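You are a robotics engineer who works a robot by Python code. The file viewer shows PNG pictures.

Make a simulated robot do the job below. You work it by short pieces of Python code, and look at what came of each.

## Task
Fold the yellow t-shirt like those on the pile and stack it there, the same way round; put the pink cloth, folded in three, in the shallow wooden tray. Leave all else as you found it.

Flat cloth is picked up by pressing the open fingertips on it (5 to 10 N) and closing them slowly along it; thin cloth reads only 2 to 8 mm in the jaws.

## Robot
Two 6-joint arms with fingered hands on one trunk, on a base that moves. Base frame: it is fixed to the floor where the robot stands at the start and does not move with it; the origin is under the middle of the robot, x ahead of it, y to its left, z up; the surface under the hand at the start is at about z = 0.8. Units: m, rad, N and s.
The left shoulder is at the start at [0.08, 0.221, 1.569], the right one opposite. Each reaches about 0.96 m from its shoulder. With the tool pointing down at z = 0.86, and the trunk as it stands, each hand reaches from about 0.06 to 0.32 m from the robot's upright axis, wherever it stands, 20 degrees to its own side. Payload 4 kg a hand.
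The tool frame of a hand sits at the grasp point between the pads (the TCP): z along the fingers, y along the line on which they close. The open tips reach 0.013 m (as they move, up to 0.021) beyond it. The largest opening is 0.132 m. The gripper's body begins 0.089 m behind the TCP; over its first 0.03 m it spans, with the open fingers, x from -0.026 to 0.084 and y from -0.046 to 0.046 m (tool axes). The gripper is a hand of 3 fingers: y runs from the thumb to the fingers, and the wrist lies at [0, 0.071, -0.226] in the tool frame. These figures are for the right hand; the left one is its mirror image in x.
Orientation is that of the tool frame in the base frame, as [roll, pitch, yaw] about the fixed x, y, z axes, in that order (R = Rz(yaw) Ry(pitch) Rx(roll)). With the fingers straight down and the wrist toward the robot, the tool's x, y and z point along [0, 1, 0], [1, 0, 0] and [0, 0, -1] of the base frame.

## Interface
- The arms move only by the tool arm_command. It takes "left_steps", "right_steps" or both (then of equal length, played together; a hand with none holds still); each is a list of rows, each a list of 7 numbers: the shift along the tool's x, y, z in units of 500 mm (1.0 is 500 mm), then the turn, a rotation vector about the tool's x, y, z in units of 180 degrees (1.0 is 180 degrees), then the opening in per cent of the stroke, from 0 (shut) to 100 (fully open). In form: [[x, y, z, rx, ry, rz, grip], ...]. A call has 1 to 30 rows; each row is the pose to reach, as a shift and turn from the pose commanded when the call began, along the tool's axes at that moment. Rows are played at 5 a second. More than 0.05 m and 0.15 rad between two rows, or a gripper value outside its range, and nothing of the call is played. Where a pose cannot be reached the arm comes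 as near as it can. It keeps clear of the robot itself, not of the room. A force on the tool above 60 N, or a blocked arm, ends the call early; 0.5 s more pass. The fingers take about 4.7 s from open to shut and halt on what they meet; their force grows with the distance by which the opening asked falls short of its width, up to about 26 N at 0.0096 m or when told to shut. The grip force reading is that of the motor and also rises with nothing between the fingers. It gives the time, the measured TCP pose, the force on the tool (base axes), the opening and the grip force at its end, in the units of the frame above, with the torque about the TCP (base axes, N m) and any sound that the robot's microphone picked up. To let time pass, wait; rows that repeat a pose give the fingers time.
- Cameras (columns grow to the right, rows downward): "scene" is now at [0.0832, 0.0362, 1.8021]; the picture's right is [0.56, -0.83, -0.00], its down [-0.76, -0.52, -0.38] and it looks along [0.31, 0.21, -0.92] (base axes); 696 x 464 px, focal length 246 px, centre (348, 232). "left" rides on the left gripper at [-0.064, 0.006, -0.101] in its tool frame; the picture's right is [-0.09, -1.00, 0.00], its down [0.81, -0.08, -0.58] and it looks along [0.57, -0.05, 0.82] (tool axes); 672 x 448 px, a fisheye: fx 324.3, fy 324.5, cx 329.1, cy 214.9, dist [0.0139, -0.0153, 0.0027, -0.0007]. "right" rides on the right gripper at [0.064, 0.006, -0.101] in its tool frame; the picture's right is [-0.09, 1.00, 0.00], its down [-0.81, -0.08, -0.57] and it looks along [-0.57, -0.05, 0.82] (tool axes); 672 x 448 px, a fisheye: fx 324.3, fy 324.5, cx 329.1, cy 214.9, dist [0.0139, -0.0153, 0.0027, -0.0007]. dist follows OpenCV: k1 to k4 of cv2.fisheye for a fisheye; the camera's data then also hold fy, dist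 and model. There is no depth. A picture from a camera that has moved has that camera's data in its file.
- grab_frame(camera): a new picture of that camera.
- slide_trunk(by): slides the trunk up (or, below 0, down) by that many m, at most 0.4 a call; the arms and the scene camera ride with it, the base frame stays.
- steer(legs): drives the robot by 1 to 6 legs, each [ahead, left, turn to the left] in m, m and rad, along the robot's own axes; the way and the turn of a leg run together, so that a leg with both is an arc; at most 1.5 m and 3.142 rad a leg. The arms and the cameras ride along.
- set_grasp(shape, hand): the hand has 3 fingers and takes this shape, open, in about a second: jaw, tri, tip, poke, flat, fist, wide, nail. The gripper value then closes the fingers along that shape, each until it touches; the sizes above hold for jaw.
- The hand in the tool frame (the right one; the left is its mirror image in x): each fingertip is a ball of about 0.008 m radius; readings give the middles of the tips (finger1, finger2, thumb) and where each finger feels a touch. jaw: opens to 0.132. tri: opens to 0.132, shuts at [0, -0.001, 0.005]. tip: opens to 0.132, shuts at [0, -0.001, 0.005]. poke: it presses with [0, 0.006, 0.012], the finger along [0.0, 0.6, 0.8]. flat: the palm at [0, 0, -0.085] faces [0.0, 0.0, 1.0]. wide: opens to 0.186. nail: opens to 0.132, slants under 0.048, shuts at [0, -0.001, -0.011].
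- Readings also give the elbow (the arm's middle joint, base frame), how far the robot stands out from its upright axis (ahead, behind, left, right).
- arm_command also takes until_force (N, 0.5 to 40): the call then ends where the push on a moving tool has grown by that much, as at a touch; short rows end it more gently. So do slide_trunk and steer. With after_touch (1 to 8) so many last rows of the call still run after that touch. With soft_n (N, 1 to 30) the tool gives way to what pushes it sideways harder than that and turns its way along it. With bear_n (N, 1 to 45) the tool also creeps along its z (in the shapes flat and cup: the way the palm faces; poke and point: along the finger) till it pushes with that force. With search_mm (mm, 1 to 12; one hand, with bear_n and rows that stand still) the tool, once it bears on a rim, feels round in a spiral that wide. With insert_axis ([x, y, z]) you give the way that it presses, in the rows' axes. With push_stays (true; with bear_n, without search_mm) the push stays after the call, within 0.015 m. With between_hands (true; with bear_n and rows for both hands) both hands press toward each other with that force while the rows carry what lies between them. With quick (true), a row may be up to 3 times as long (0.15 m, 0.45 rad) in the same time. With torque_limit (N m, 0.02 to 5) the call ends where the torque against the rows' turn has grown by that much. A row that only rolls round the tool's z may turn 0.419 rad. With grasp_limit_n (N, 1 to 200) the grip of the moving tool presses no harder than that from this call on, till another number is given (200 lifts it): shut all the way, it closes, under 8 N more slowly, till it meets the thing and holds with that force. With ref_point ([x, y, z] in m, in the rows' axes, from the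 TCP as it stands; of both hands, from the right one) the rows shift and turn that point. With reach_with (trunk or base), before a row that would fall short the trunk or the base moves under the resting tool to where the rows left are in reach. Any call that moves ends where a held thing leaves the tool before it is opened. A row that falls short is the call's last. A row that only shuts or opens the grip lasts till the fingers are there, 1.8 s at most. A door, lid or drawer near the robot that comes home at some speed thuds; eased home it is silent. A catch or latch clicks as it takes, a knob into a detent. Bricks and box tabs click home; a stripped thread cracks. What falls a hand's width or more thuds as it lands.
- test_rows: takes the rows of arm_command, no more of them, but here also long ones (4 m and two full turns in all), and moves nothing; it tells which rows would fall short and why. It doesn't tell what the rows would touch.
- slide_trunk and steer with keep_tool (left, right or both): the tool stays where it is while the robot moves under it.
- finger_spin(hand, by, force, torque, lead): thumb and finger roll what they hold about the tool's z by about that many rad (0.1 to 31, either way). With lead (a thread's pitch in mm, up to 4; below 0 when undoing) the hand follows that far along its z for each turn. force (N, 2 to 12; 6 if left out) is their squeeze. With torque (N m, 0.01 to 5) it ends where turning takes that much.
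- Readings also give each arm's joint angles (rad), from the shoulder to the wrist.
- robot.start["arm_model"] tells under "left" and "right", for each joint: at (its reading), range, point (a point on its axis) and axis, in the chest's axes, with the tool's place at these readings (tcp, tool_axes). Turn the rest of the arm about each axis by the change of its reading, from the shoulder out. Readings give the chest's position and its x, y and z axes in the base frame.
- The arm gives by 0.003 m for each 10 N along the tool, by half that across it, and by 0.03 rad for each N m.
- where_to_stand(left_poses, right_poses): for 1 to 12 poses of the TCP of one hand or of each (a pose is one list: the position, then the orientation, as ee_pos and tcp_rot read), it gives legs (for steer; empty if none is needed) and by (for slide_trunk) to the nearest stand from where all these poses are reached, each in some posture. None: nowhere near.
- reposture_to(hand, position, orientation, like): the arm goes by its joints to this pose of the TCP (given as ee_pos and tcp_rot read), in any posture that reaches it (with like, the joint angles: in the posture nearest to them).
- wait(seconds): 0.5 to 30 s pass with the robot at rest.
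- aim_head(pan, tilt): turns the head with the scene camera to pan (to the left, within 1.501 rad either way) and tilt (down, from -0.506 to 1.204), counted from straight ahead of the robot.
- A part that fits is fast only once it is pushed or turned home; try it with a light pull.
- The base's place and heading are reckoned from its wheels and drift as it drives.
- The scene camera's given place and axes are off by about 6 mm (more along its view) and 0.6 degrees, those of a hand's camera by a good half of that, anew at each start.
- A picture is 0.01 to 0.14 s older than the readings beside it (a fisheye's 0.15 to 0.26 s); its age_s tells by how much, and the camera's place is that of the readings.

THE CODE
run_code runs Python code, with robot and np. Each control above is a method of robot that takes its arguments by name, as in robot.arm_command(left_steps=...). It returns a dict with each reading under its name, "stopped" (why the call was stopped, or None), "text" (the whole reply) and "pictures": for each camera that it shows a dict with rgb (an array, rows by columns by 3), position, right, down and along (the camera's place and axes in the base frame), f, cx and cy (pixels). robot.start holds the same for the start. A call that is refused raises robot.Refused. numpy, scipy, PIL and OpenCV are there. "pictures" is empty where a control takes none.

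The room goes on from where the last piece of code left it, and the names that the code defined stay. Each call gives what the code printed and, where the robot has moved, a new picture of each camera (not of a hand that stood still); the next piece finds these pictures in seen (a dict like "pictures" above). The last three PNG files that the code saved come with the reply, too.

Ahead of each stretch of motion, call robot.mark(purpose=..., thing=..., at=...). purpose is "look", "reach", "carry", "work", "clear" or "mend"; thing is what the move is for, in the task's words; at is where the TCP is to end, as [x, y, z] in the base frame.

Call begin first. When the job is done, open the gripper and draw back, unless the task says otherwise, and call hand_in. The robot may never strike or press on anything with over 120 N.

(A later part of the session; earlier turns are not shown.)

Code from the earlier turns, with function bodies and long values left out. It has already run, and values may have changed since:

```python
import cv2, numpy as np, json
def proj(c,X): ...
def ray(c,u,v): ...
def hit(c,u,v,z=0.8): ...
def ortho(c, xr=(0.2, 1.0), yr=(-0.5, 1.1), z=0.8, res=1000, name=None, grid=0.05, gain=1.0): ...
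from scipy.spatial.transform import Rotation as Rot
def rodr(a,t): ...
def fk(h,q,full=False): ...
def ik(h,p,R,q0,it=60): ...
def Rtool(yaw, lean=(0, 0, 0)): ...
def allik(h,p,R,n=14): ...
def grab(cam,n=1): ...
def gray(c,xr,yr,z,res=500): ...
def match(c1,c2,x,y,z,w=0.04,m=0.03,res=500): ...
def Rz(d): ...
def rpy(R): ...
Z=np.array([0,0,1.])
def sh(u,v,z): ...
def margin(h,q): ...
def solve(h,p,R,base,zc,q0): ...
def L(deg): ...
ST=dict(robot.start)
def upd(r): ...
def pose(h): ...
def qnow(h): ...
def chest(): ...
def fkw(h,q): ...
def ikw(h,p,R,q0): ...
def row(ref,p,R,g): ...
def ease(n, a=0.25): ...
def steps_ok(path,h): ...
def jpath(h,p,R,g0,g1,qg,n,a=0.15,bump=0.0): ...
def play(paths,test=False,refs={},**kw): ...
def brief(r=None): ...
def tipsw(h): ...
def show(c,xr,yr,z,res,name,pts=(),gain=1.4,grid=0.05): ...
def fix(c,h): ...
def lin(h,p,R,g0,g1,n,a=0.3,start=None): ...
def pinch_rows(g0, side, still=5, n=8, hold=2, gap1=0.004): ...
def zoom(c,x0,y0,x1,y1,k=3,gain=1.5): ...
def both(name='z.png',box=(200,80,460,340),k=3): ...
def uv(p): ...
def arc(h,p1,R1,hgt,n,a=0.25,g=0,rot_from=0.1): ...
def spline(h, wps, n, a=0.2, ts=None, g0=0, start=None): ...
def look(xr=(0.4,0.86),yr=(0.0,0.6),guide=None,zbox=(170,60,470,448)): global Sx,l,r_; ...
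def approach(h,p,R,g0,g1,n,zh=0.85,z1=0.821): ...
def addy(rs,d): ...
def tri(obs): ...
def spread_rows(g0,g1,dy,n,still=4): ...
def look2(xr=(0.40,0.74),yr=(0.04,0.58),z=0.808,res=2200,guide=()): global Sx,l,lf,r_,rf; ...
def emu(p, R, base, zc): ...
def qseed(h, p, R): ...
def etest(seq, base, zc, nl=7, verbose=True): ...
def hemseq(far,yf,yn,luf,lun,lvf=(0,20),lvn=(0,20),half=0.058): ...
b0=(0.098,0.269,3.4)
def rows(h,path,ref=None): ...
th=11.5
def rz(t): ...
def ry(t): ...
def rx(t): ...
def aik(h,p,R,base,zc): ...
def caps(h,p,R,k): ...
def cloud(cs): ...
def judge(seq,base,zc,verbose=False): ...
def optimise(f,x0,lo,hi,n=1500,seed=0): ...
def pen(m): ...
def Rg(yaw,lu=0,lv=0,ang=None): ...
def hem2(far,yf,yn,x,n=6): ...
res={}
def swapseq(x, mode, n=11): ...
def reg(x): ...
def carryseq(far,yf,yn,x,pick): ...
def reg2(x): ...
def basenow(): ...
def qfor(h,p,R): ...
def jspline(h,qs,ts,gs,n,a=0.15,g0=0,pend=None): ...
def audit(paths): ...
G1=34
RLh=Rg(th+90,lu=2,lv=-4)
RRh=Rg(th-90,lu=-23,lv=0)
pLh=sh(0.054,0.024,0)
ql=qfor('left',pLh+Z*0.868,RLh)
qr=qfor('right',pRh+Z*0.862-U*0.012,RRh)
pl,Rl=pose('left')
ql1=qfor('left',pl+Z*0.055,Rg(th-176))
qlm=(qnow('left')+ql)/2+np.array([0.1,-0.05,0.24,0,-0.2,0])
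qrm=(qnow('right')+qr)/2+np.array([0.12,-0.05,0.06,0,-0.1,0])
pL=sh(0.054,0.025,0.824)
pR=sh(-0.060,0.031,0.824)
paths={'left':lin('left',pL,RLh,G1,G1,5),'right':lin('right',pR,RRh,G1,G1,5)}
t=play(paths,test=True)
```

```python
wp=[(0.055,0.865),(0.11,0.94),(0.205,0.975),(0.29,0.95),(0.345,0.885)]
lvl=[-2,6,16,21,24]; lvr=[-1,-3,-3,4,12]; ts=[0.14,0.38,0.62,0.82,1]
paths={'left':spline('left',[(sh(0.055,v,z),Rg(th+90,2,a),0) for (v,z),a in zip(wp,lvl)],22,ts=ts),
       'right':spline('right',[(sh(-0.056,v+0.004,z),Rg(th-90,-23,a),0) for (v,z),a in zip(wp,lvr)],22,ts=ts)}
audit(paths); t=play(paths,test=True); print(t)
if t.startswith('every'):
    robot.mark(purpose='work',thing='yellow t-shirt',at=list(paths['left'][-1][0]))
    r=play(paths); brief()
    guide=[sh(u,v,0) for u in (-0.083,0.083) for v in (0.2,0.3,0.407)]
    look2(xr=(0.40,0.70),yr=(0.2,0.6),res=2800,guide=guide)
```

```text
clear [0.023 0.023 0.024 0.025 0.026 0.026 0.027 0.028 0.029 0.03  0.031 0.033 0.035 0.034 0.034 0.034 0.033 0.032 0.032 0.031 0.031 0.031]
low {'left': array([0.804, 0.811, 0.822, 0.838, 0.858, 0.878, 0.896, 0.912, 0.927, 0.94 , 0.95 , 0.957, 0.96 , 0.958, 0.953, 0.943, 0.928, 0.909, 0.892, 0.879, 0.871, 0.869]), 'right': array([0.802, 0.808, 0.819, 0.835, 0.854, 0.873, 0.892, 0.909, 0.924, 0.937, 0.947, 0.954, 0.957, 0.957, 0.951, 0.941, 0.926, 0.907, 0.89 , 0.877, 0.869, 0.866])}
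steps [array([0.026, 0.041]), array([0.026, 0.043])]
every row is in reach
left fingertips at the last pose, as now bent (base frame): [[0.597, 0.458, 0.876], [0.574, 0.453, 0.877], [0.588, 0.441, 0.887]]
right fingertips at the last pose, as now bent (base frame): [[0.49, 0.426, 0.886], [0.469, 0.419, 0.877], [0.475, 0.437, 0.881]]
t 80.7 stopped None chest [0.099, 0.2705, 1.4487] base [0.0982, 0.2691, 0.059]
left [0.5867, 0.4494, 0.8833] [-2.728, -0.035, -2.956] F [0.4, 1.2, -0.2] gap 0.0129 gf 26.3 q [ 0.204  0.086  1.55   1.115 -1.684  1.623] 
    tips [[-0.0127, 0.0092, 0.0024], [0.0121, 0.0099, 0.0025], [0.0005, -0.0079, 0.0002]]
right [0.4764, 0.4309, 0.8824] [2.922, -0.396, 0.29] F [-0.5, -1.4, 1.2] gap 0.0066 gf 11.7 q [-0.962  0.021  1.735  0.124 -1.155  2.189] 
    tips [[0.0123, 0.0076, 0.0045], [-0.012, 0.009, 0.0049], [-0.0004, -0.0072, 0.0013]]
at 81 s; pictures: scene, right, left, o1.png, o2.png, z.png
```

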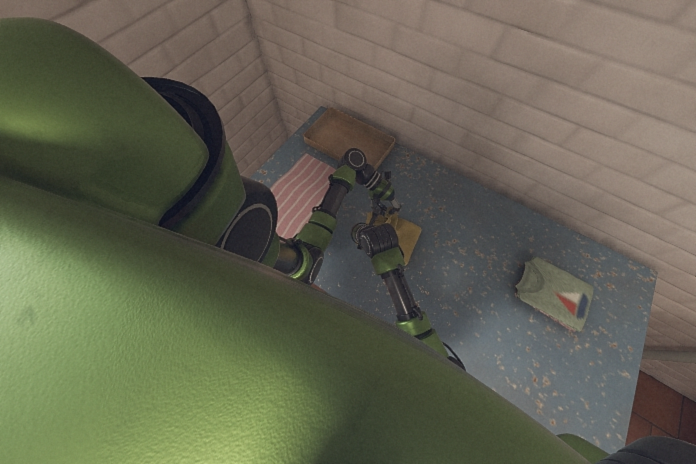

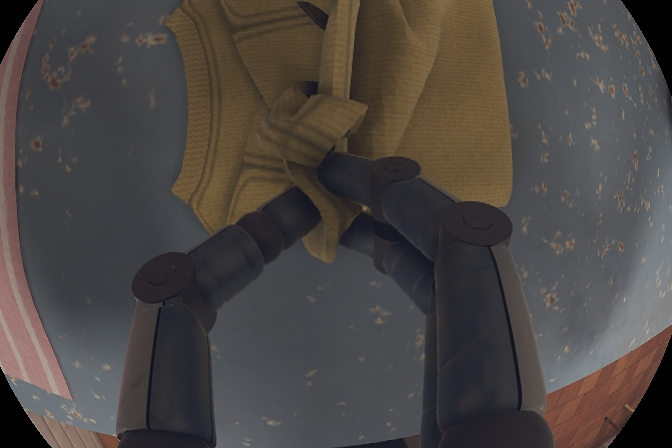

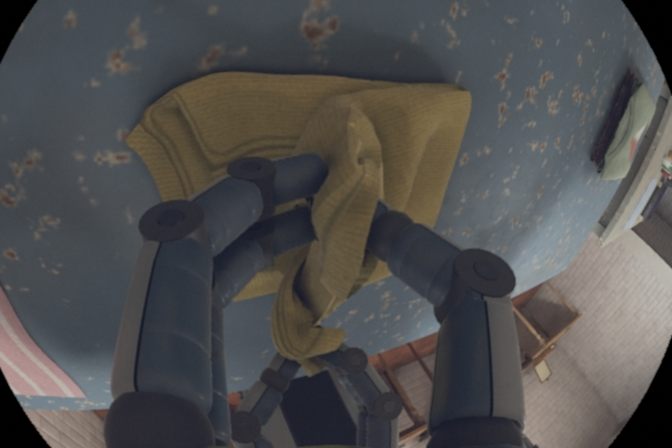

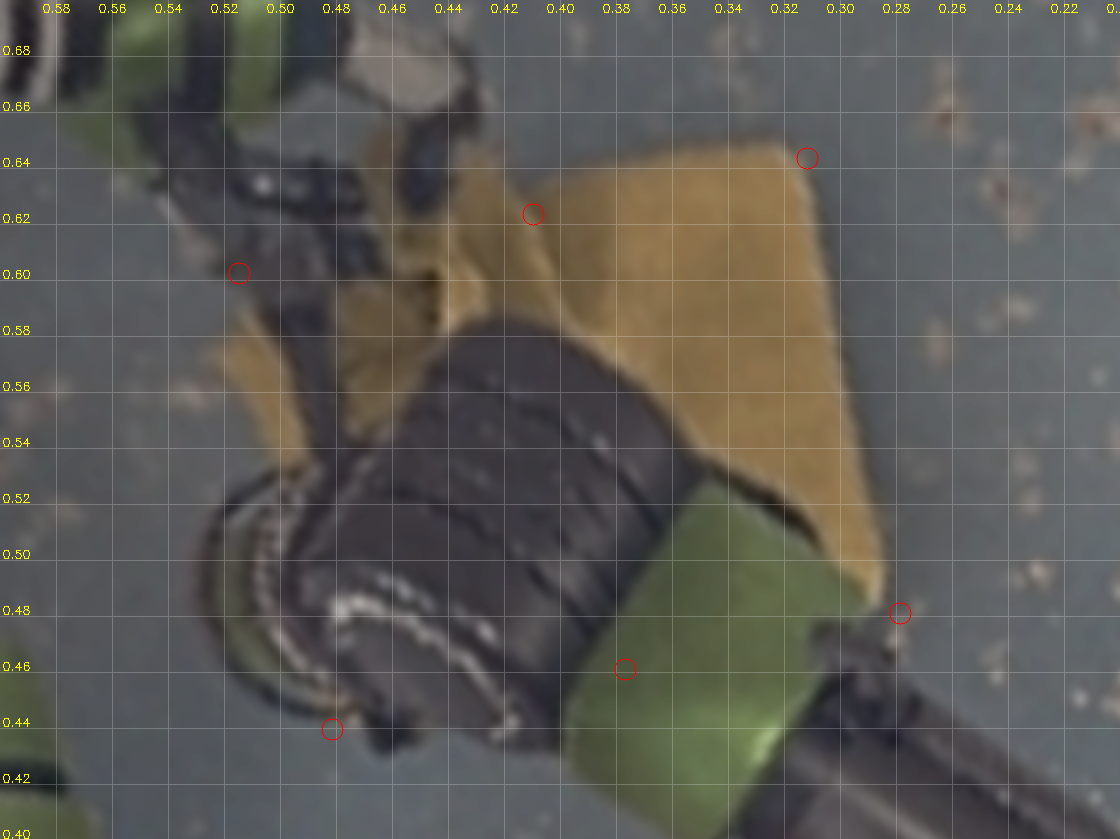

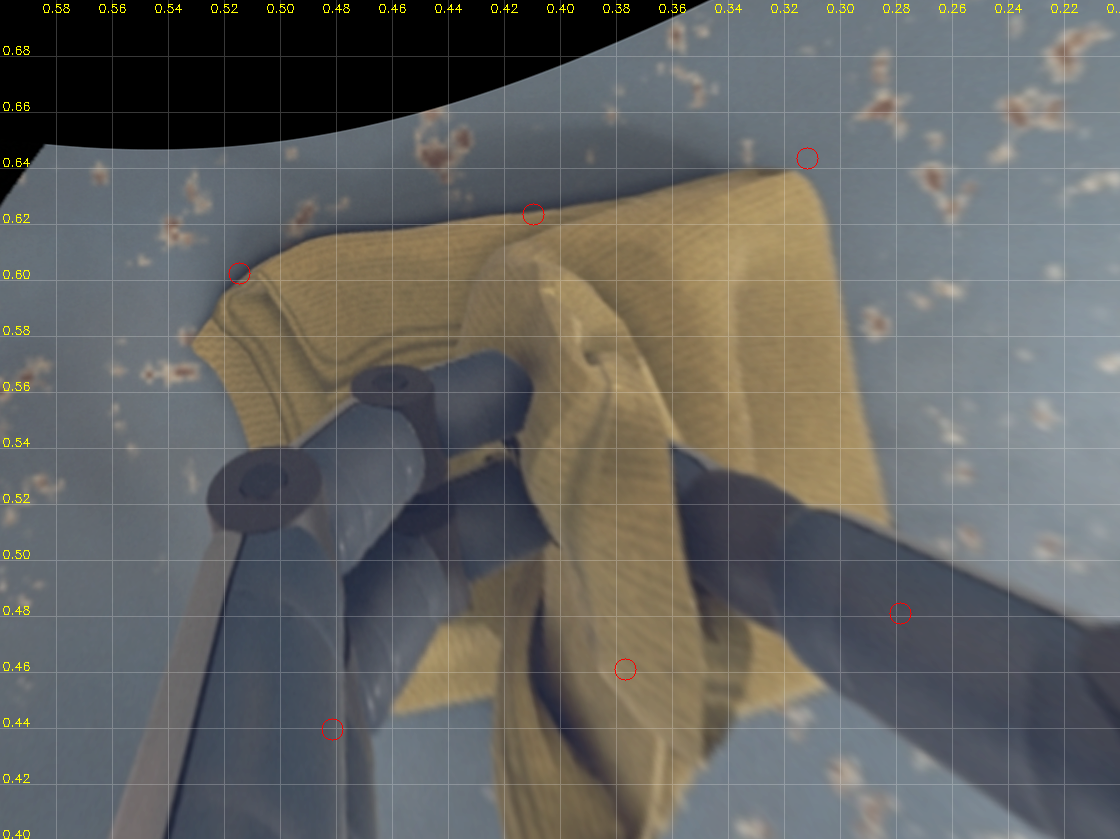

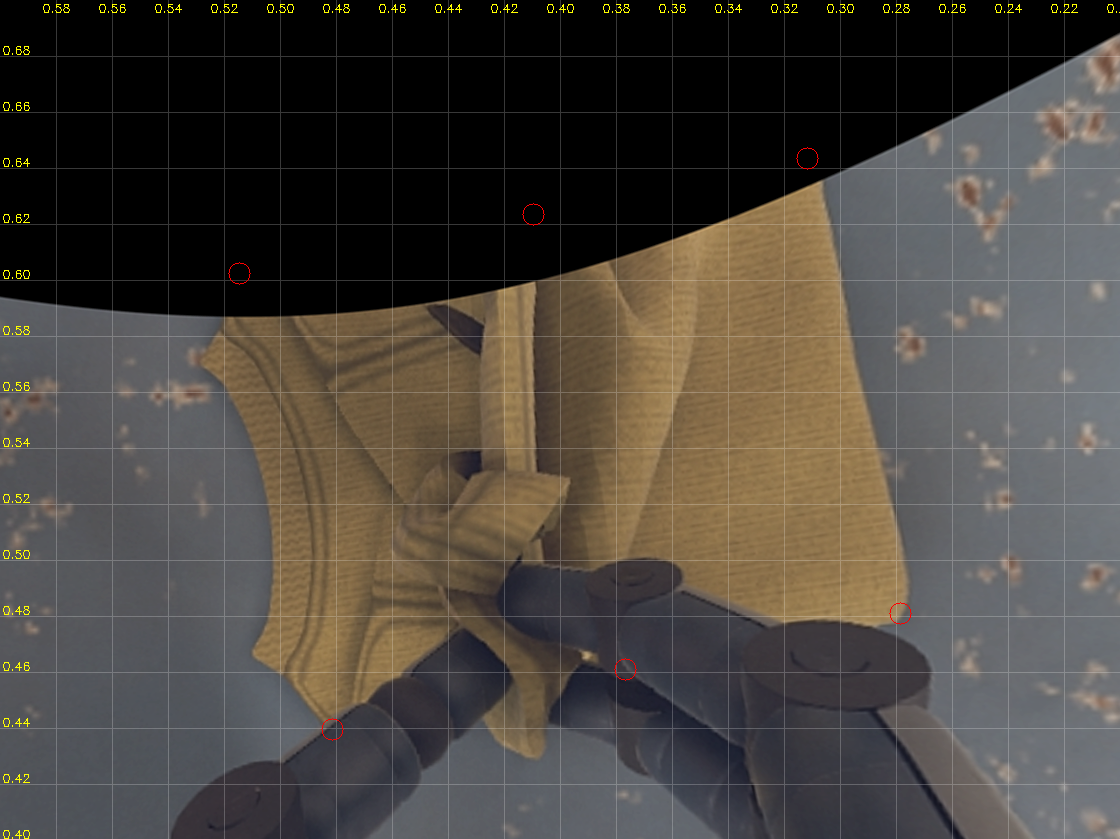

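```python
wp=[(0.362,0.858,0),(0.374,0.843,4),(0.386,0.838,14),(0.408,0.836,22),(0.432,0.842,28),(0.44,0.90,36)]
lvl=[25,24,16,6,0,0]; lvr=[14,14,8,2,-2,-4]
paths={'left':spline('left',[(sh(0.057,v,z),Rg(th+90,2,a),g) for (v,z,g),a in zip(wp,lvl)],18,a=0.12),
       'right':spline('right',[(sh(-0.056-(0.02 if z>0.89 else 0),v+0.002,z+0.003),Rg(th-90,-23,a),g) for (v,z,g),a in zip(wp,lvr)],18,a=0.12)}
audit(paths); t=play(paths,test=True); print(t)
if t.startswith('every'):
    robot.mark(purpose='work',thing='yellow t-shirt',at=list(paths['left'][-1][0]))
    r=play(paths); brief()
    look2(xr=(0.40,0.70),yr=(0.2,0.6),res=2800,guide=guide)
```

```text
clear [ 0.032  0.032  0.033  0.028  0.025  0.022  0.022  0.023  0.024  0.023  0.021  0.018  0.015  0.012  0.01   0.005 -0.002 -0.004]
low {'left': array([0.865, 0.858, 0.848, 0.839, 0.832, 0.827, 0.823, 0.821, 0.82 , 0.82 , 0.82 , 0.82 , 0.82 , 0.825, 0.84 , 0.862, 0.88 , 0.887]), 'right': array([0.862, 0.856, 0.848, 0.84 , 0.833, 0.828, 0.824, 0.822, 0.821, 0.821, 0.821, 0.82 , 0.82 , 0.824, 0.838, 0.86 , 0.877, 0.884])}
steps [array([0.022, 0.066]), array([0.024, 0.04 ])]
every row is in reach
left fingertips at the last pose, as now bent (base frame): [[0.58, 0.552, 0.896], [0.556, 0.547, 0.897], [0.572, 0.533, 0.899]]
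right fingertips at the last pose, as now bent (base frame): [[0.453, 0.512, 0.903], [0.432, 0.507, 0.893], [0.439, 0.524, 0.901]]
t 84.7 stopped None chest [0.0989, 0.2707, 1.4487] base [0.0982, 0.269, 0.059]
left [0.5703, 0.541, 0.8986] [-3.135, -0.031, -2.941] F [-0.1, -0.6, 0.3] gap 0.0464 gf 0.1 q [ 0.229  0.096  1.719  0.73  -1.834  1.686] 
    tips [[-0.0118, 0.0313, 0.0051], [0.012, 0.031, 0.0062], [-0.0002, -0.0328, 0.0045]]
right [0.4401, 0.5169, 0.9012] [-3.075, -0.401, 0.175] F [-1.4, -1.0, -0.8] gap 0.0452 gf 0.0 q [-1.054  0.065  1.698  0.225 -0.944  2.293] 
    tips [[0.0114, 0.0305, 0.0058], [-0.0124, 0.0304, 0.0055], [-0.0001, -0.0333, 0.0038]]
at 85 s; pictures: scene, right, left, o1.png, o2.png, z.png
```

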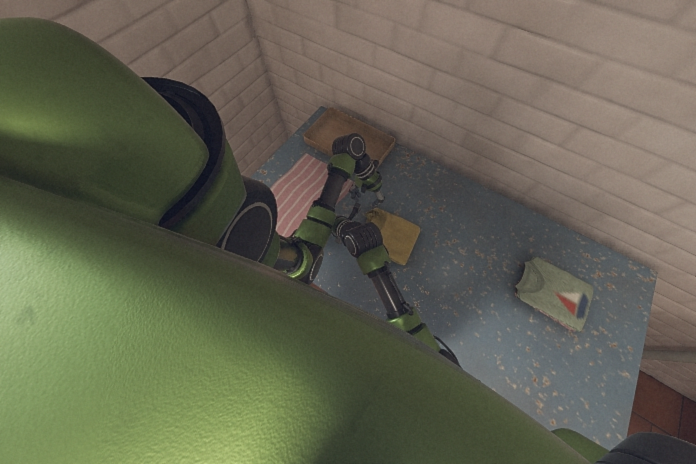

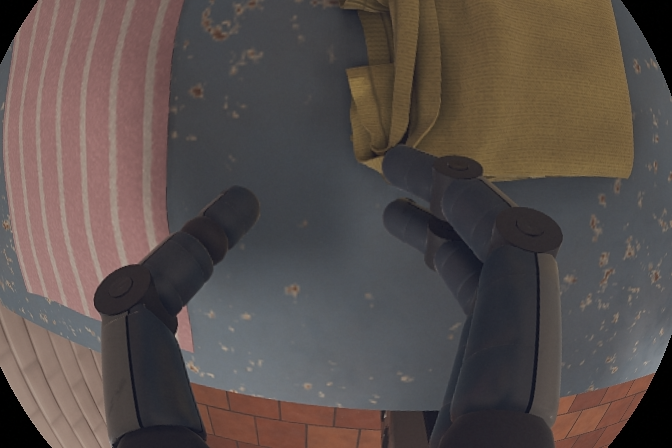

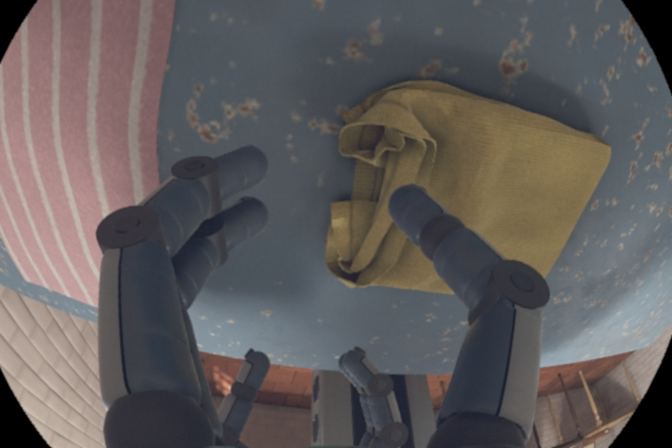

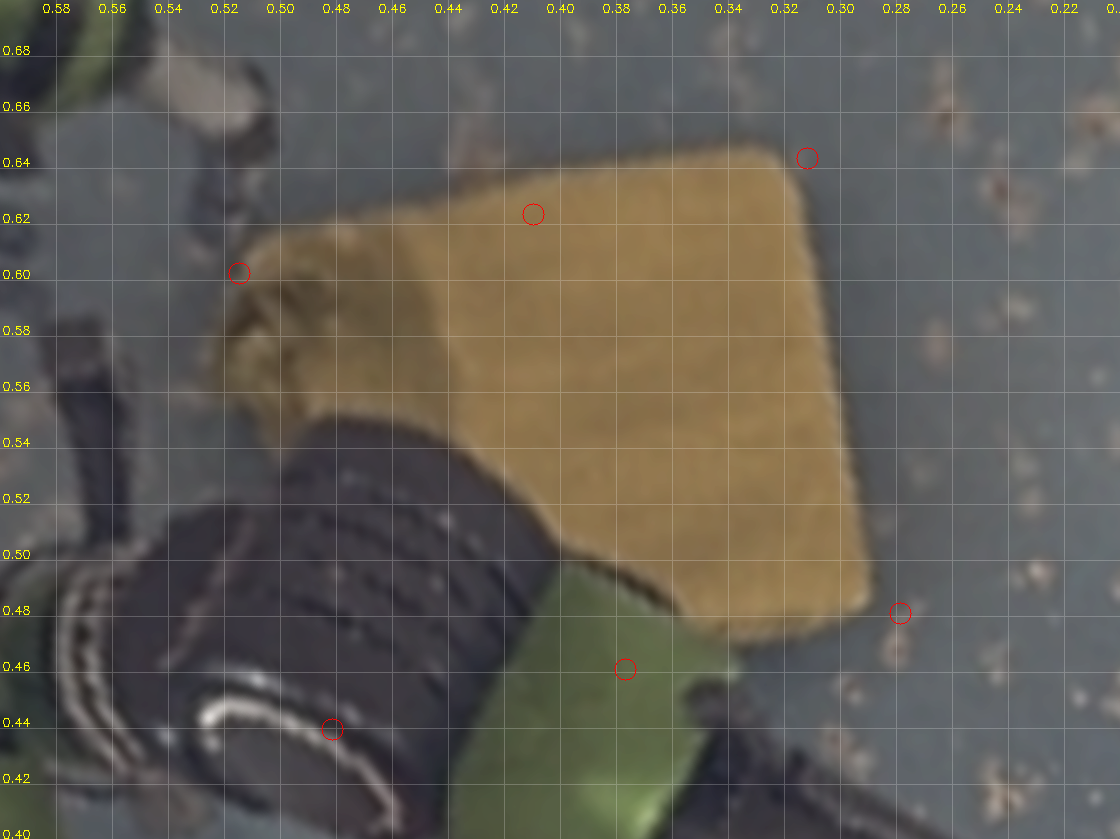

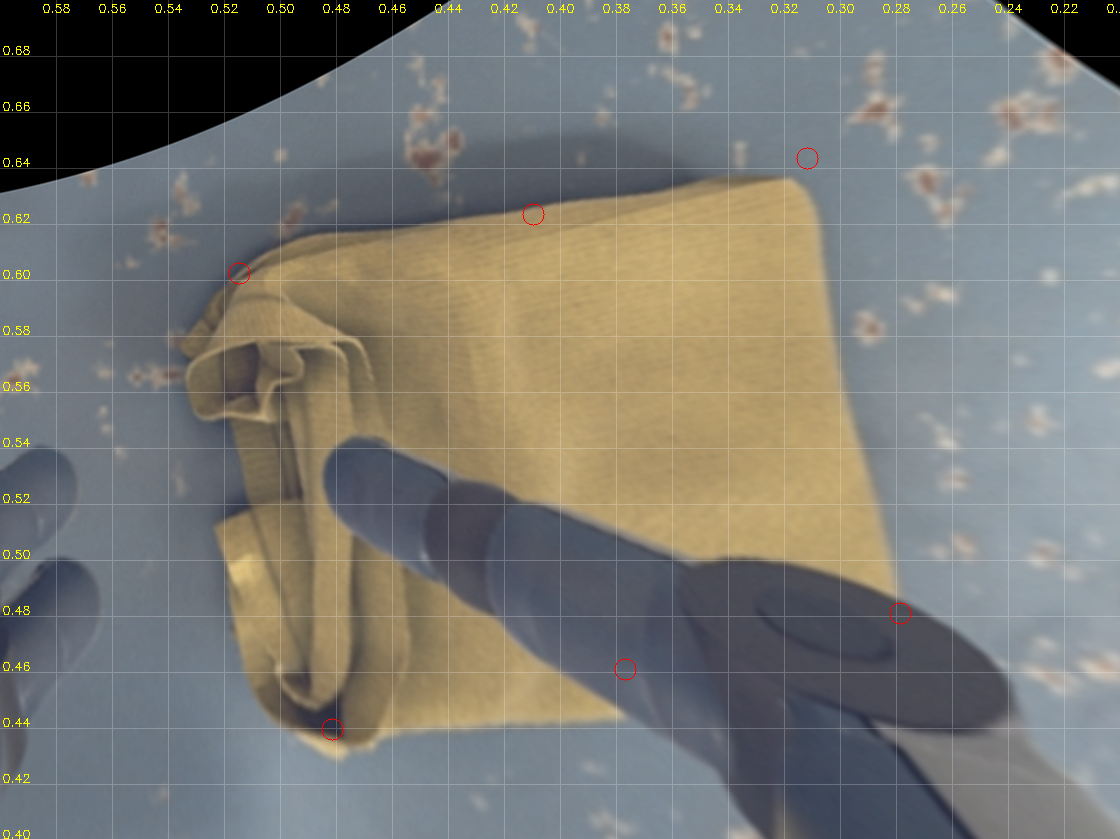

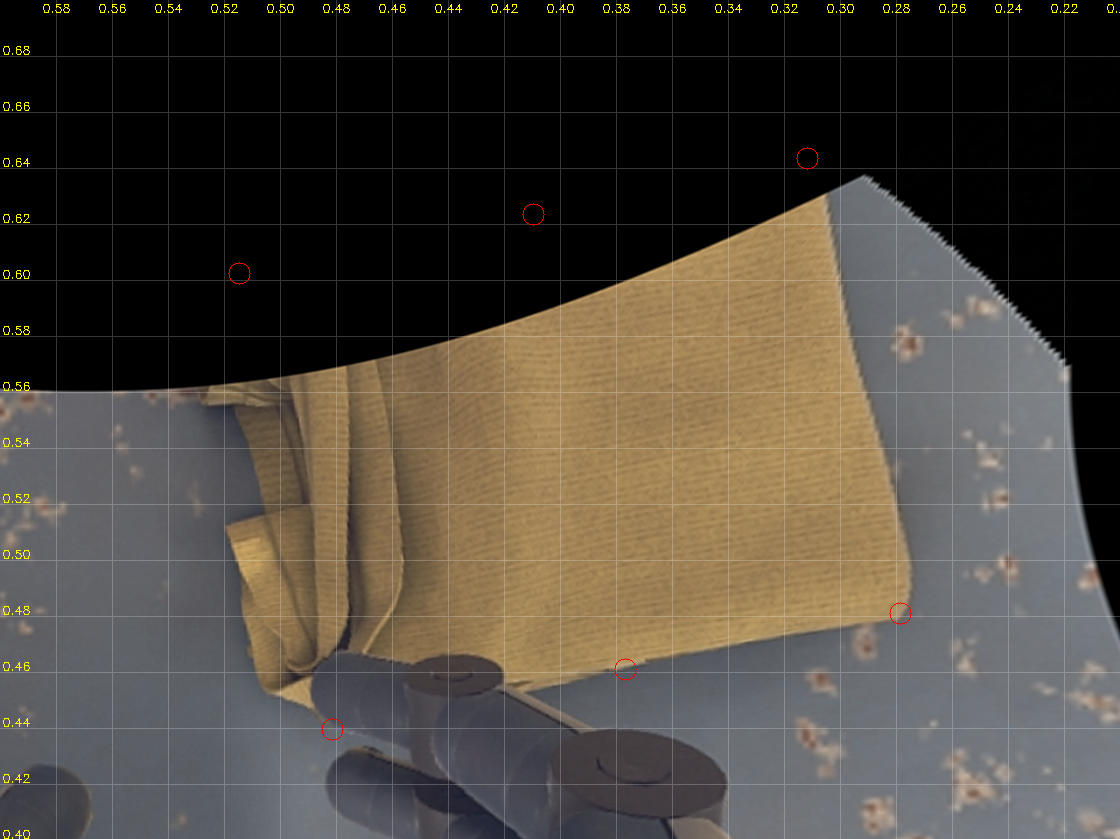

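```python
def pickseq(yf,yn,x,pick):
    e=Rz(4)@np.array([1.,0,0]); c0=np.array([pick[0],pick[1],0.82]); seq=[]
    for i,c in enumerate([c0,c0+[0,-0.04,0.12],c0+[0.04,-0.14,0.26]]):
        I=lambda a:np.interp(i,[0,2],a)
        seq.append({'left':(c+0.06*e,Rg(4+yf,I([x[4],x[5]]),I([0,x[8]]),4)),'right':(c-0.06*e,Rg(4+yn,I([x[6],x[7]]),I([0,x[9]]),4))})
    return seq
def placeseq(yf,yn,x):
    e=Rz(4)@np.array([1.,0,0]); seq=[]
    for i,c in enumerate([np.array([0.705,-0.07,1.07]),np.array([0.712,-0.18,0.97]),np.array([0.716,-0.25,0.86]),np.array([0.718,-0.30,0.86])]):
        I=lambda a:np.interp(i,[0,2],a)
        seq.append({'left':(c+0.06*e,Rg(4+yf,I([x[4],x[5]]),I([x[8],x[10]]),4)),'right':(c-0.06*e,Rg(4+yn,I([x[6],x[7]]),I([x[9],x[11]]),4))})
    return seq
for yf,yn in ((90,90),(90,-90)):
    def f(x): return pen(judge(pickseq(yf,yn,x,x[:2]),b0,x[3]))+3e-4*(x[4]**2+x[6]**2+(x[4]-x[5])**2+(x[6]-x[7])**2)
    x,fx=optimise(f,[.58,.25,0,1.5,0,0,-20,-25,0,0],[.5,.2,0,1.4,-30,-30,-40,-50,-35,-35],[.66,.4,0,1.575,20,20,0,0,35,35],1200); print('pick',yf,yn,round(fx,2),x.round(2).tolist()); res[('pick',yn)]=x
    def f(x): return pen(judge(placeseq(yf,yn,x),x[:3],x[3]))+3e-4*((x[4]-0)**2+(x[5]-0)**2+(x[6]+22)**2+(x[7]+22)**2)+2e-4*((x[10]+20)**2+(x[11]+20)**2)
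    x,fx=optimise(f,[.18,-.03,0,1.5,0,0,-20,-25,0,0,-10,-10],[.1,-.07,-20,1.4,-30,-30,-50,-50,-35,-35,-35,-35],[.2,.2,15,1.575,20,20,0,0,35,35,20,20],1500); print('place',yf,yn,round(fx,2),x.round(2).tolist()); res[('place',yn)]=x
for pt in ((0.2,-0.05,0.0),(0.2,-0.15,0.0)):
    pass
r=robot.where_to_stand(right_poses=[[0.92,-0.45,0.85]+rpy(Rtool(180))]); print(r['text'])
r=robot.where_to_stand(left_poses=[[0.90,1.02,0.85]+rpy(Rtool(180))]); print(r['text'])
r=robot.where_to_stand(right_poses=[[1.05,0.1,0.85]+rpy(Rtool(180))]); print(r['text'])
r=robot.where_to_stand(right_poses=[[1.25,0.1,0.85]+rpy(Rtool(180))]); print(r['text'])
```

```text
pick 90 90 0.1 [0.5, 0.23, 0.0, 1.57, 5.33, 4.83, -17.21, -17.75, 33.16, -32.35]
place 90 90 0.01 [0.2, -0.07, -20.0, 1.48, -0.15, -2.89, -26.89, -20.8, 2.25, -35.0, -16.86, -19.88]
pick 90 -90 0.07 [0.57, 0.27, 0.0, 1.5, 7.7, 7.96, -13.03, -14.52, -13.5, -7.39]
place 90 -90 0.0 [0.18, -0.07, -19.55, 1.41, -0.06, 0.11, -22.16, -21.87, 14.64, -33.8, -20.11, -19.45]
legs: [[0.15, -0.225, 0.0]]
by: -0.3
legs: [[0.15, 0.3, 0.0]]
by: -0.3
legs: [[0.15, -0.075, 0.0], [0.0, 0.0, 0.262]]
by: -0.2
legs: None
by: None
at 85 s; pictures: scene
```

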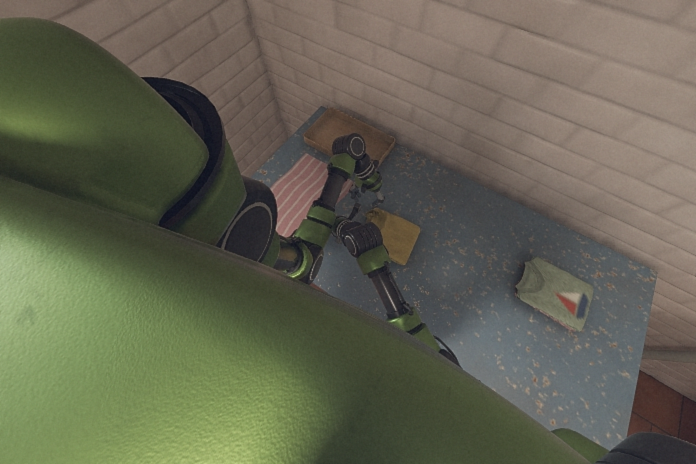

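```python
c0=sh(0.0,0.312,0.824); print(c0)
def twistseq(c1,n=13):
    out=[]
    for s in np.linspace(0,1,n):
        out.append((c0+(c1-c0)*s,Rtool(th-90+(94-(th-90))*s)))
    return out
for zc in (1.52,1.535,1.55):
  for c1 in ([0.54,0.12,0.824],[0.57,0.12,0.824]):
    K=[aik('right',p,R,b0,zc) for p,R in twistseq(np.array(c1))]
    print(zc,c1,'reach',round(min(k[1] for k in K),3),'J6',round(min(k[0][4] for k in K),2))
    def f(x): return pen(judge(pickseq(90,90,x,(c1[0]-0.007,0.21)),b0,zc))+3e-4*(x[4]**2+x[6]**2+(x[4]-x[5])**2+(x[6]-x[7])**2)
    x,fx=optimise(f,[.58,.25,0,1.5,0,0,-20,-25,0,0],[.5,.2,0,1.4,-30,-30,-40,-50,-35,-35],[.66,.4,0,1.575,20,20,0,0,35,35],600); print('   pick',round(fx,2),x[4:].round(1).tolist())
  def f(x): return pen(judge(placeseq(90,90,x),x[:3],zc))+3e-4*((x[4]-0)**2+(x[5]-0)**2+(x[6]+22)**2+(x[7]+22)**2)+2e-4*((x[10]+20)**2+(x[11]+20)**2)
  x,fx=optimise(f,res[('place',90)],[.1,-.07,-20,1.4,-30,-30,-50,-50,-35,-35,-35,-35],[.22,.2,15,1.575,20,20,0,0,35,35,20,20],800); print('  place',round(fx,2),x.round(2).tolist())
```

```text
[0.54  0.405 0.824]
1.52 [0.54, 0.12, 0.824] reach 0.049 J6 -2.02
   pick 0.12 [7.4, 7.6, -18.5, -19.7, 35.0, -2.1]
1.52 [0.57, 0.12, 0.824] reach 0.041 J6 -1.99
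   pick 0.15 [2.6, 2.0, -21.3, -21.9, 35.0, 0.5]
  place 0.02 [0.22, -0.07, -20.0, 1.45, -0.45, -5.1, -22.1, -21.11, 13.19, -33.89, -13.06, -19.95]
1.535 [0.54, 0.12, 0.824] reach 0.039 J6 -1.96
   pick 0.11 [5.4, 5.4, -18.0, -18.3, 26.2, -28.8]
1.535 [0.57, 0.12, 0.824] reach 0.031 J6 -1.93
   pick 0.17 [-1.4, -1.0, -23.5, -23.7, 22.3, -13.2]
  place 0.03 [0.22, -0.07, -20.0, 1.46, -0.05, -6.72, -24.12, -21.56, 29.35, -22.05, -10.11, -19.75]
1.55 [0.54, 0.12, 0.824] reach 0.028 J6 -1.9
   pick 0.13 [1.8, 2.3, -19.7, -20.2, 22.3, -35.0]
1.55 [0.57, 0.12, 0.824] reach 0.02 J6 -1.86
   pick 0.24 [-5.9, -6.0, -26.8, -29.0, 34.4, 3.4]
  place 0.06 [0.22, -0.07, -20.0, 1.44, -0.05, -7.65, -22.1, -20.99, 35.0, -33.52, -6.2, -19.75]
at 85 s; pictures: none, as the robot has not moved
```

```python
robot.mark(purpose='reach',thing='yellow t-shirt',at=list(c0))
r=upd(robot.slide_trunk(by=0.09,keep_tool='right')); brief()
RT=Rg(th-90,lv=-1.2); GT=76
paths={'right':spline('right',[(c0+Z*0.055+[-0.012,0.014,0],Rg(th-90,-3,-1.2),GT-6),(c0+Z*0.008,RT,GT)],11,ts=[0.68,1],g0=36)}
audit(paths); t=play(paths,test=True); print(t)
if t.startswith('every') and r['stopped'] is None:
    r=play(paths); brief()
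```

```text
t 87.0 stopped None chest [0.099, 0.2708, 1.5391] base [0.0982, 0.269, 0.059]
left [0.5701, 0.5413, 0.9882] [-3.135, -0.033, -2.941] F [-0.1, 0.2, 0.0] gap 0.0464 gf 0.2 q [ 0.229  0.096  1.716  0.728 -1.834  1.684] 
    tips [[-0.0118, 0.0313, 0.0051], [0.012, 0.031, 0.0062], [-0.0002, -0.0328, 0.0045]]
right [0.4398, 0.5173, 0.9008] [-3.075, -0.401, 0.175] F [-1.4, -0.4, -0.6] gap 0.0452 gf 0.0 q [-1.054  0.079  1.417  0.288 -0.686  2.203] 
    tips [[0.0114, 0.0305, 0.0058], [-0.0124, 0.0304, 0.0055], [-0.0001, -0.0333, 0.0038]]
clear [0.034 0.042 0.025 0.019 0.023 0.034 0.044 0.05  0.057 0.062 0.064]
low {'right': array([0.882, 0.883, 0.883, 0.883, 0.88 , 0.874, 0.865, 0.851, 0.834, 0.822, 0.818])}
steps [array([0.026, 0.059])]
every row is in reach
right fingertips at the last pose, as now bent (base frame): [[0.557, 0.377, 0.826], [0.534, 0.372, 0.826], [0.533, 0.437, 0.829]]
t 89.7 stopped None chest [0.0996, 0.2706, 1.5389] base [0.0982, 0.269, 0.059]
left [0.5701, 0.5412, 0.9888] [-3.135, -0.033, -2.941] F [-0.2, 0.2, -0.3] gap 0.0464 gf 0.2 q [ 0.229  0.094  1.721  0.73  -1.836  1.686] 
    tips [[-0.0118, 0.0313, 0.0051], [0.012, 0.031, 0.0062], [-0.0002, -0.0328, 0.0045]]
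right [0.5398, 0.4042, 0.8324] [-3.121, -0.002, 0.196] F [-0.7, 0.3, 1.7] gap 0.0994 gf 0.1 q [-0.59   0.271  1.023  0.744 -1.063  1.724] 
    tips [[0.012, 0.057, 0.0044], [-0.012, 0.0579, 0.0044], [-0.0008, -0.0589, 0.004]]
at 90 s; pictures: scene, right, left
```

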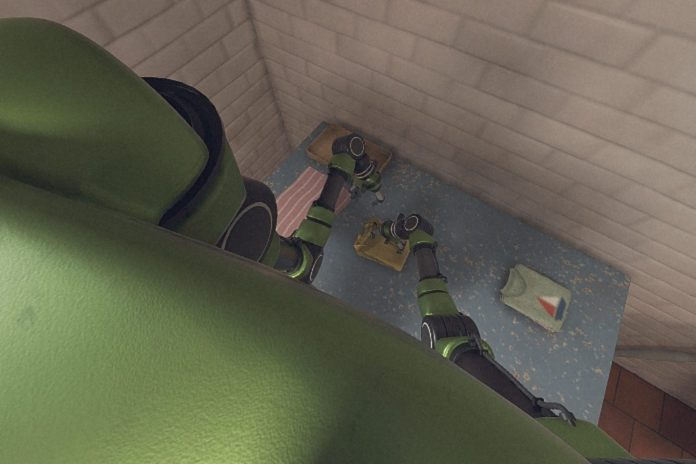

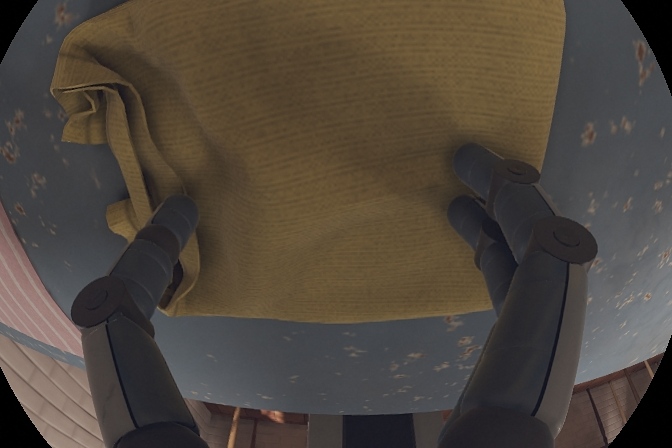

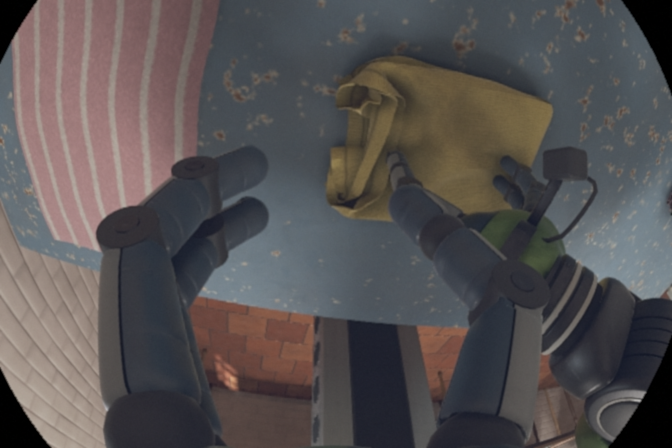

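```python
p0,R0_=pose('right'); c1=np.array([0.555,0.125,p0[2]]); dang=94-(th-90)
path=[(p0,R0_,GT)]*4+[(p0+(c1-p0)*s,Rz(dang*s)@R0_,GT) for s in ease(26,0.15)]
audit({'right':path}); t=play({'right':path},test=True); print(t)
if t.startswith('every'):
    robot.mark(purpose='work',thing='yellow t-shirt',at=[c1[0],c1[1],0.824])
    r=play({'right':path},bear_n=5); brief()
    look2(xr=(0.40,0.72),yr=(-0.08,0.36),z=0.815,res=2600)
```

```text
clear [0.064 0.064 0.064 0.064 0.066 0.07  0.076 0.085 0.095 0.101 0.104 0.109 0.114 0.122 0.13  0.135 0.136 0.138 0.14  0.143 0.147 0.152 0.158 0.166 0.175 0.186 0.197 0.205
 0.211 0.213]
low {'right': array([0.818, 0.818, 0.818, 0.818, 0.818, 0.818, 0.818, 0.818, 0.818, 0.818, 0.818, 0.818, 0.818, 0.818, 0.818, 0.818, 0.818, 0.818, 0.818, 0.818, 0.818, 0.818, 0.818,
       0.818, 0.818, 0.818, 0.818, 0.818, 0.818, 0.818])}
steps [array([0.013, 0.136])]
every row is in reach
right fingertips at the last pose, as now bent (base frame): [[0.54, 0.182, 0.826], [0.564, 0.184, 0.826], [0.56, 0.066, 0.829]]
t 96.4 stopped None chest [0.0993, 0.2703, 1.5389] base [0.0982, 0.2691, 0.059]
left [0.5702, 0.541, 0.9889] [-3.135, -0.033, -2.941] F [-0.2, 0.3, 0.1] gap 0.0464 gf 0.1 q [ 0.229  0.096  1.719  0.73  -1.836  1.686] 
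    tips [[-0.0118, 0.0313, 0.0051], [0.012, 0.031, 0.0062], [-0.0002, -0.0328, 0.0045]]
right [0.5547, 0.125, 0.8226] [-3.122, -0.01, -3.074] F [0.2, 0.8, 4.2] gap 0.0827 gf 0.8 q [-0.325  0.077  1.248 -0.672 -1.59  -1.178] 
    tips [[0.0121, 0.0524, 0.0052], [-0.012, 0.0505, 0.0057], [0.0008, -0.0503, 0.0043]]
at 97 s; pictures: scene, right, o1.png, o2.png, z.png
```

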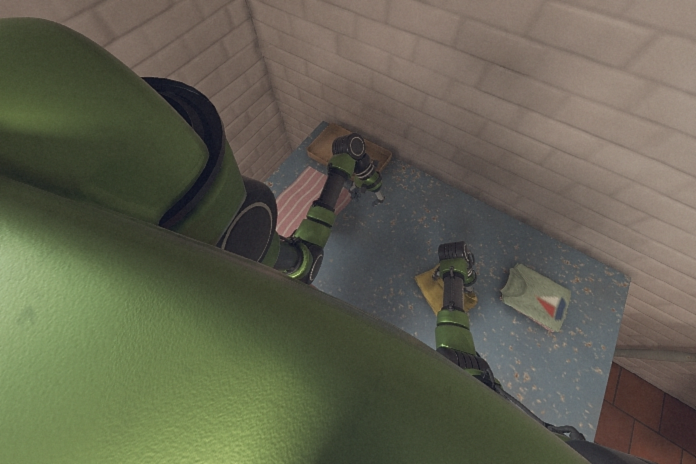

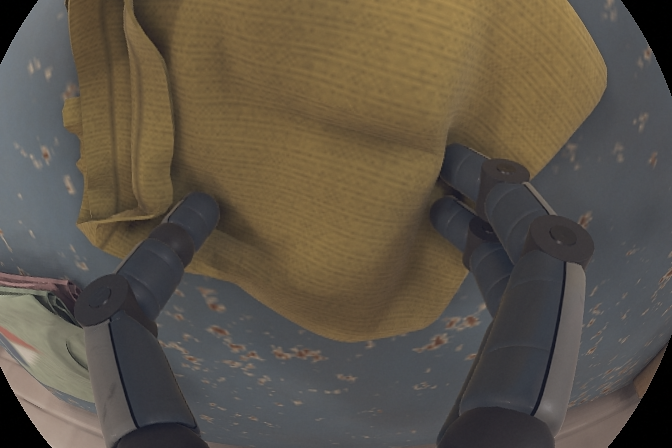

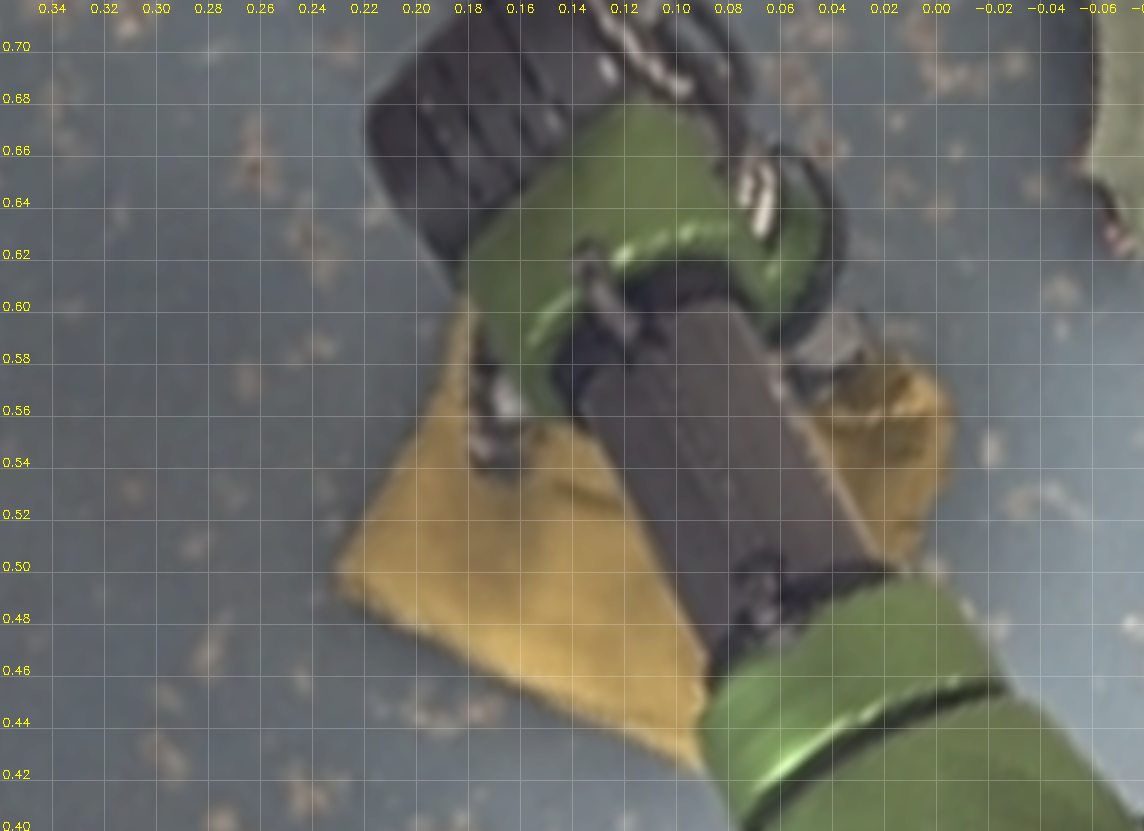

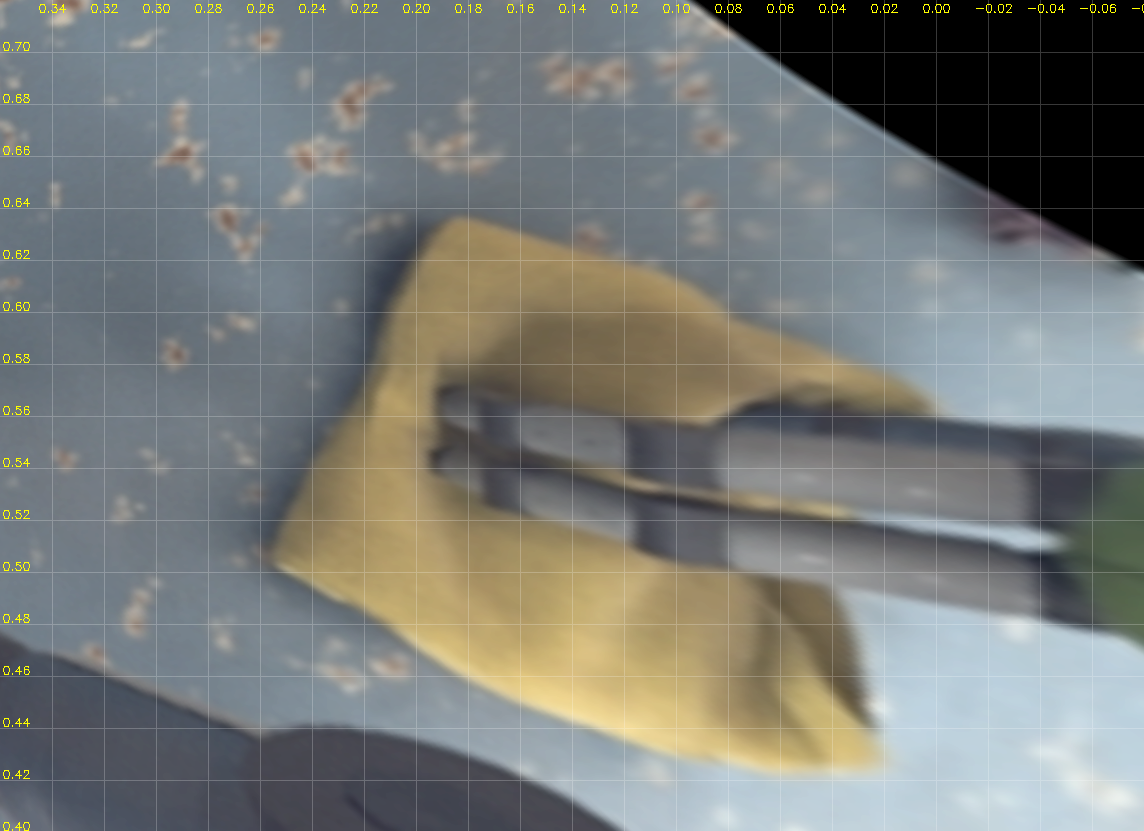

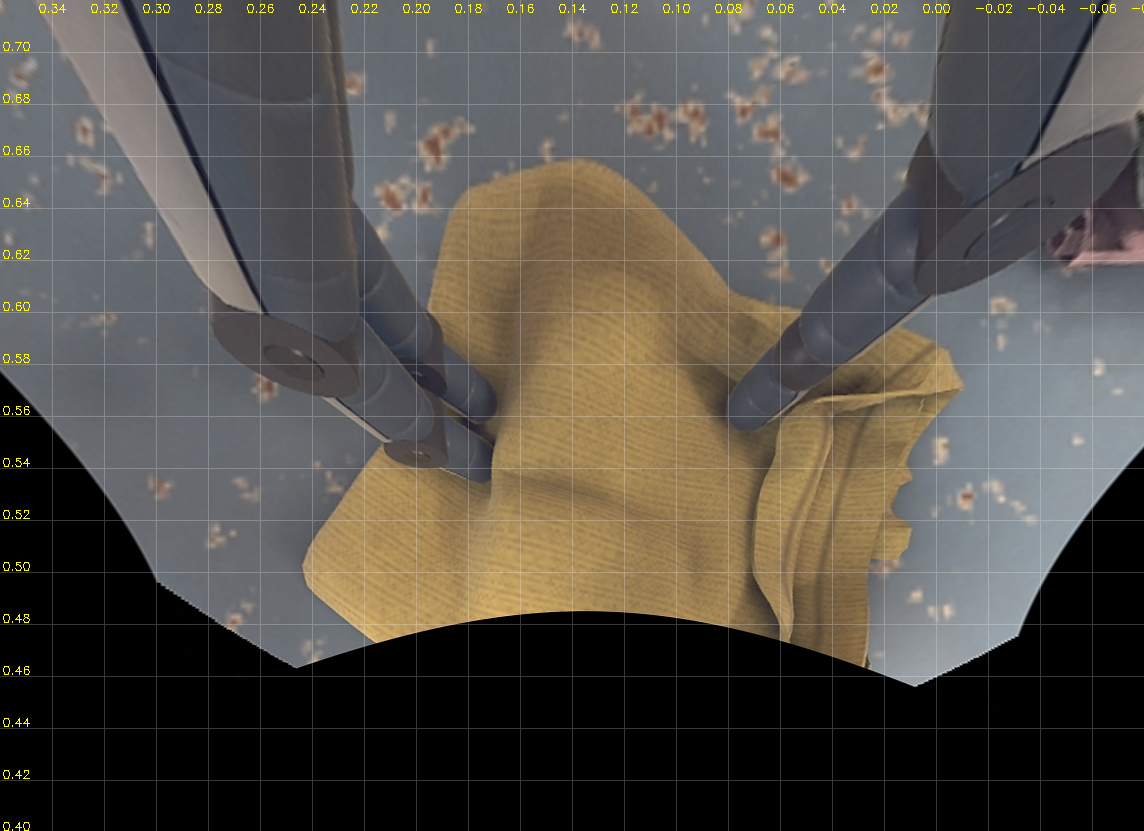

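```python
p0,R0_=pose('right'); print(ST['text'][:0])
Rl_=Rtool(94); c1=np.array([0.600,0.133,p0[2]])
path=[(p0,Rot.from_rotvec(Rot.from_matrix(Rl_@R0_.T).as_rotvec()*s).as_matrix()@R0_,g) for s,g in ((0.5,66),(1,69),(1,72),(1,76),(1,79))]
path+=[(p0+(c1-p0)*s,Rz(42*s)@Rl_,79) for s in ease(11,0.25)]
audit({'right':path}); t=play({'right':path},test=True); print(t)
if t.startswith('every'):
    robot.mark(purpose='work',thing='yellow t-shirt',at=list(c1))
    r=play({'right':path},bear_n=5); brief()
    look2(xr=(0.44,0.76),yr=(-0.08,0.36),z=0.815,res=2600)
```

```text
clear [0.215 0.217 0.217 0.217 0.217 0.217 0.217 0.217 0.218 0.22  0.221 0.224 0.226 0.228 0.23  0.231]
low {'right': array([0.809, 0.81 , 0.81 , 0.81 , 0.81 , 0.81 , 0.81 , 0.81 , 0.81 , 0.81 , 0.81 , 0.81 , 0.81 , 0.81 , 0.81 , 0.81 ])}
steps [array([0.006, 0.089])]
every row is in reach
right fingertips at the last pose, as now bent (base frame): [[0.556, 0.16, 0.816], [0.573, 0.177, 0.816], [0.637, 0.099, 0.817]]
t 100.8 stopped None chest [0.0988, 0.2701, 1.5389] base [0.0982, 0.269, 0.059]
left [0.57, 0.5409, 0.989] [-3.135, -0.031, -2.941] F [-0.1, 0.2, -0.1] gap 0.0464 gf 0.1 q [ 0.229  0.096  1.717  0.73  -1.834  1.686] 
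    tips [[-0.0118, 0.0313, 0.0051], [0.012, 0.031, 0.0062], [-0.0002, -0.0328, 0.0045]]
right [0.5999, 0.1317, 0.8217] [-3.142, 0.0, -2.337] F [-1.7, -0.1, 5.2] gap 0.071 gf 0.4 q [-0.281  0.049  1.281 -0.705 -1.089 -1.775] 
    tips [[0.012, 0.0452, 0.0055], [-0.0114, 0.0439, 0.0047], [0.0, -0.0435, 0.0042]]
at 101 s; pictures: scene, right, o1.png, o2.png, z.png
```

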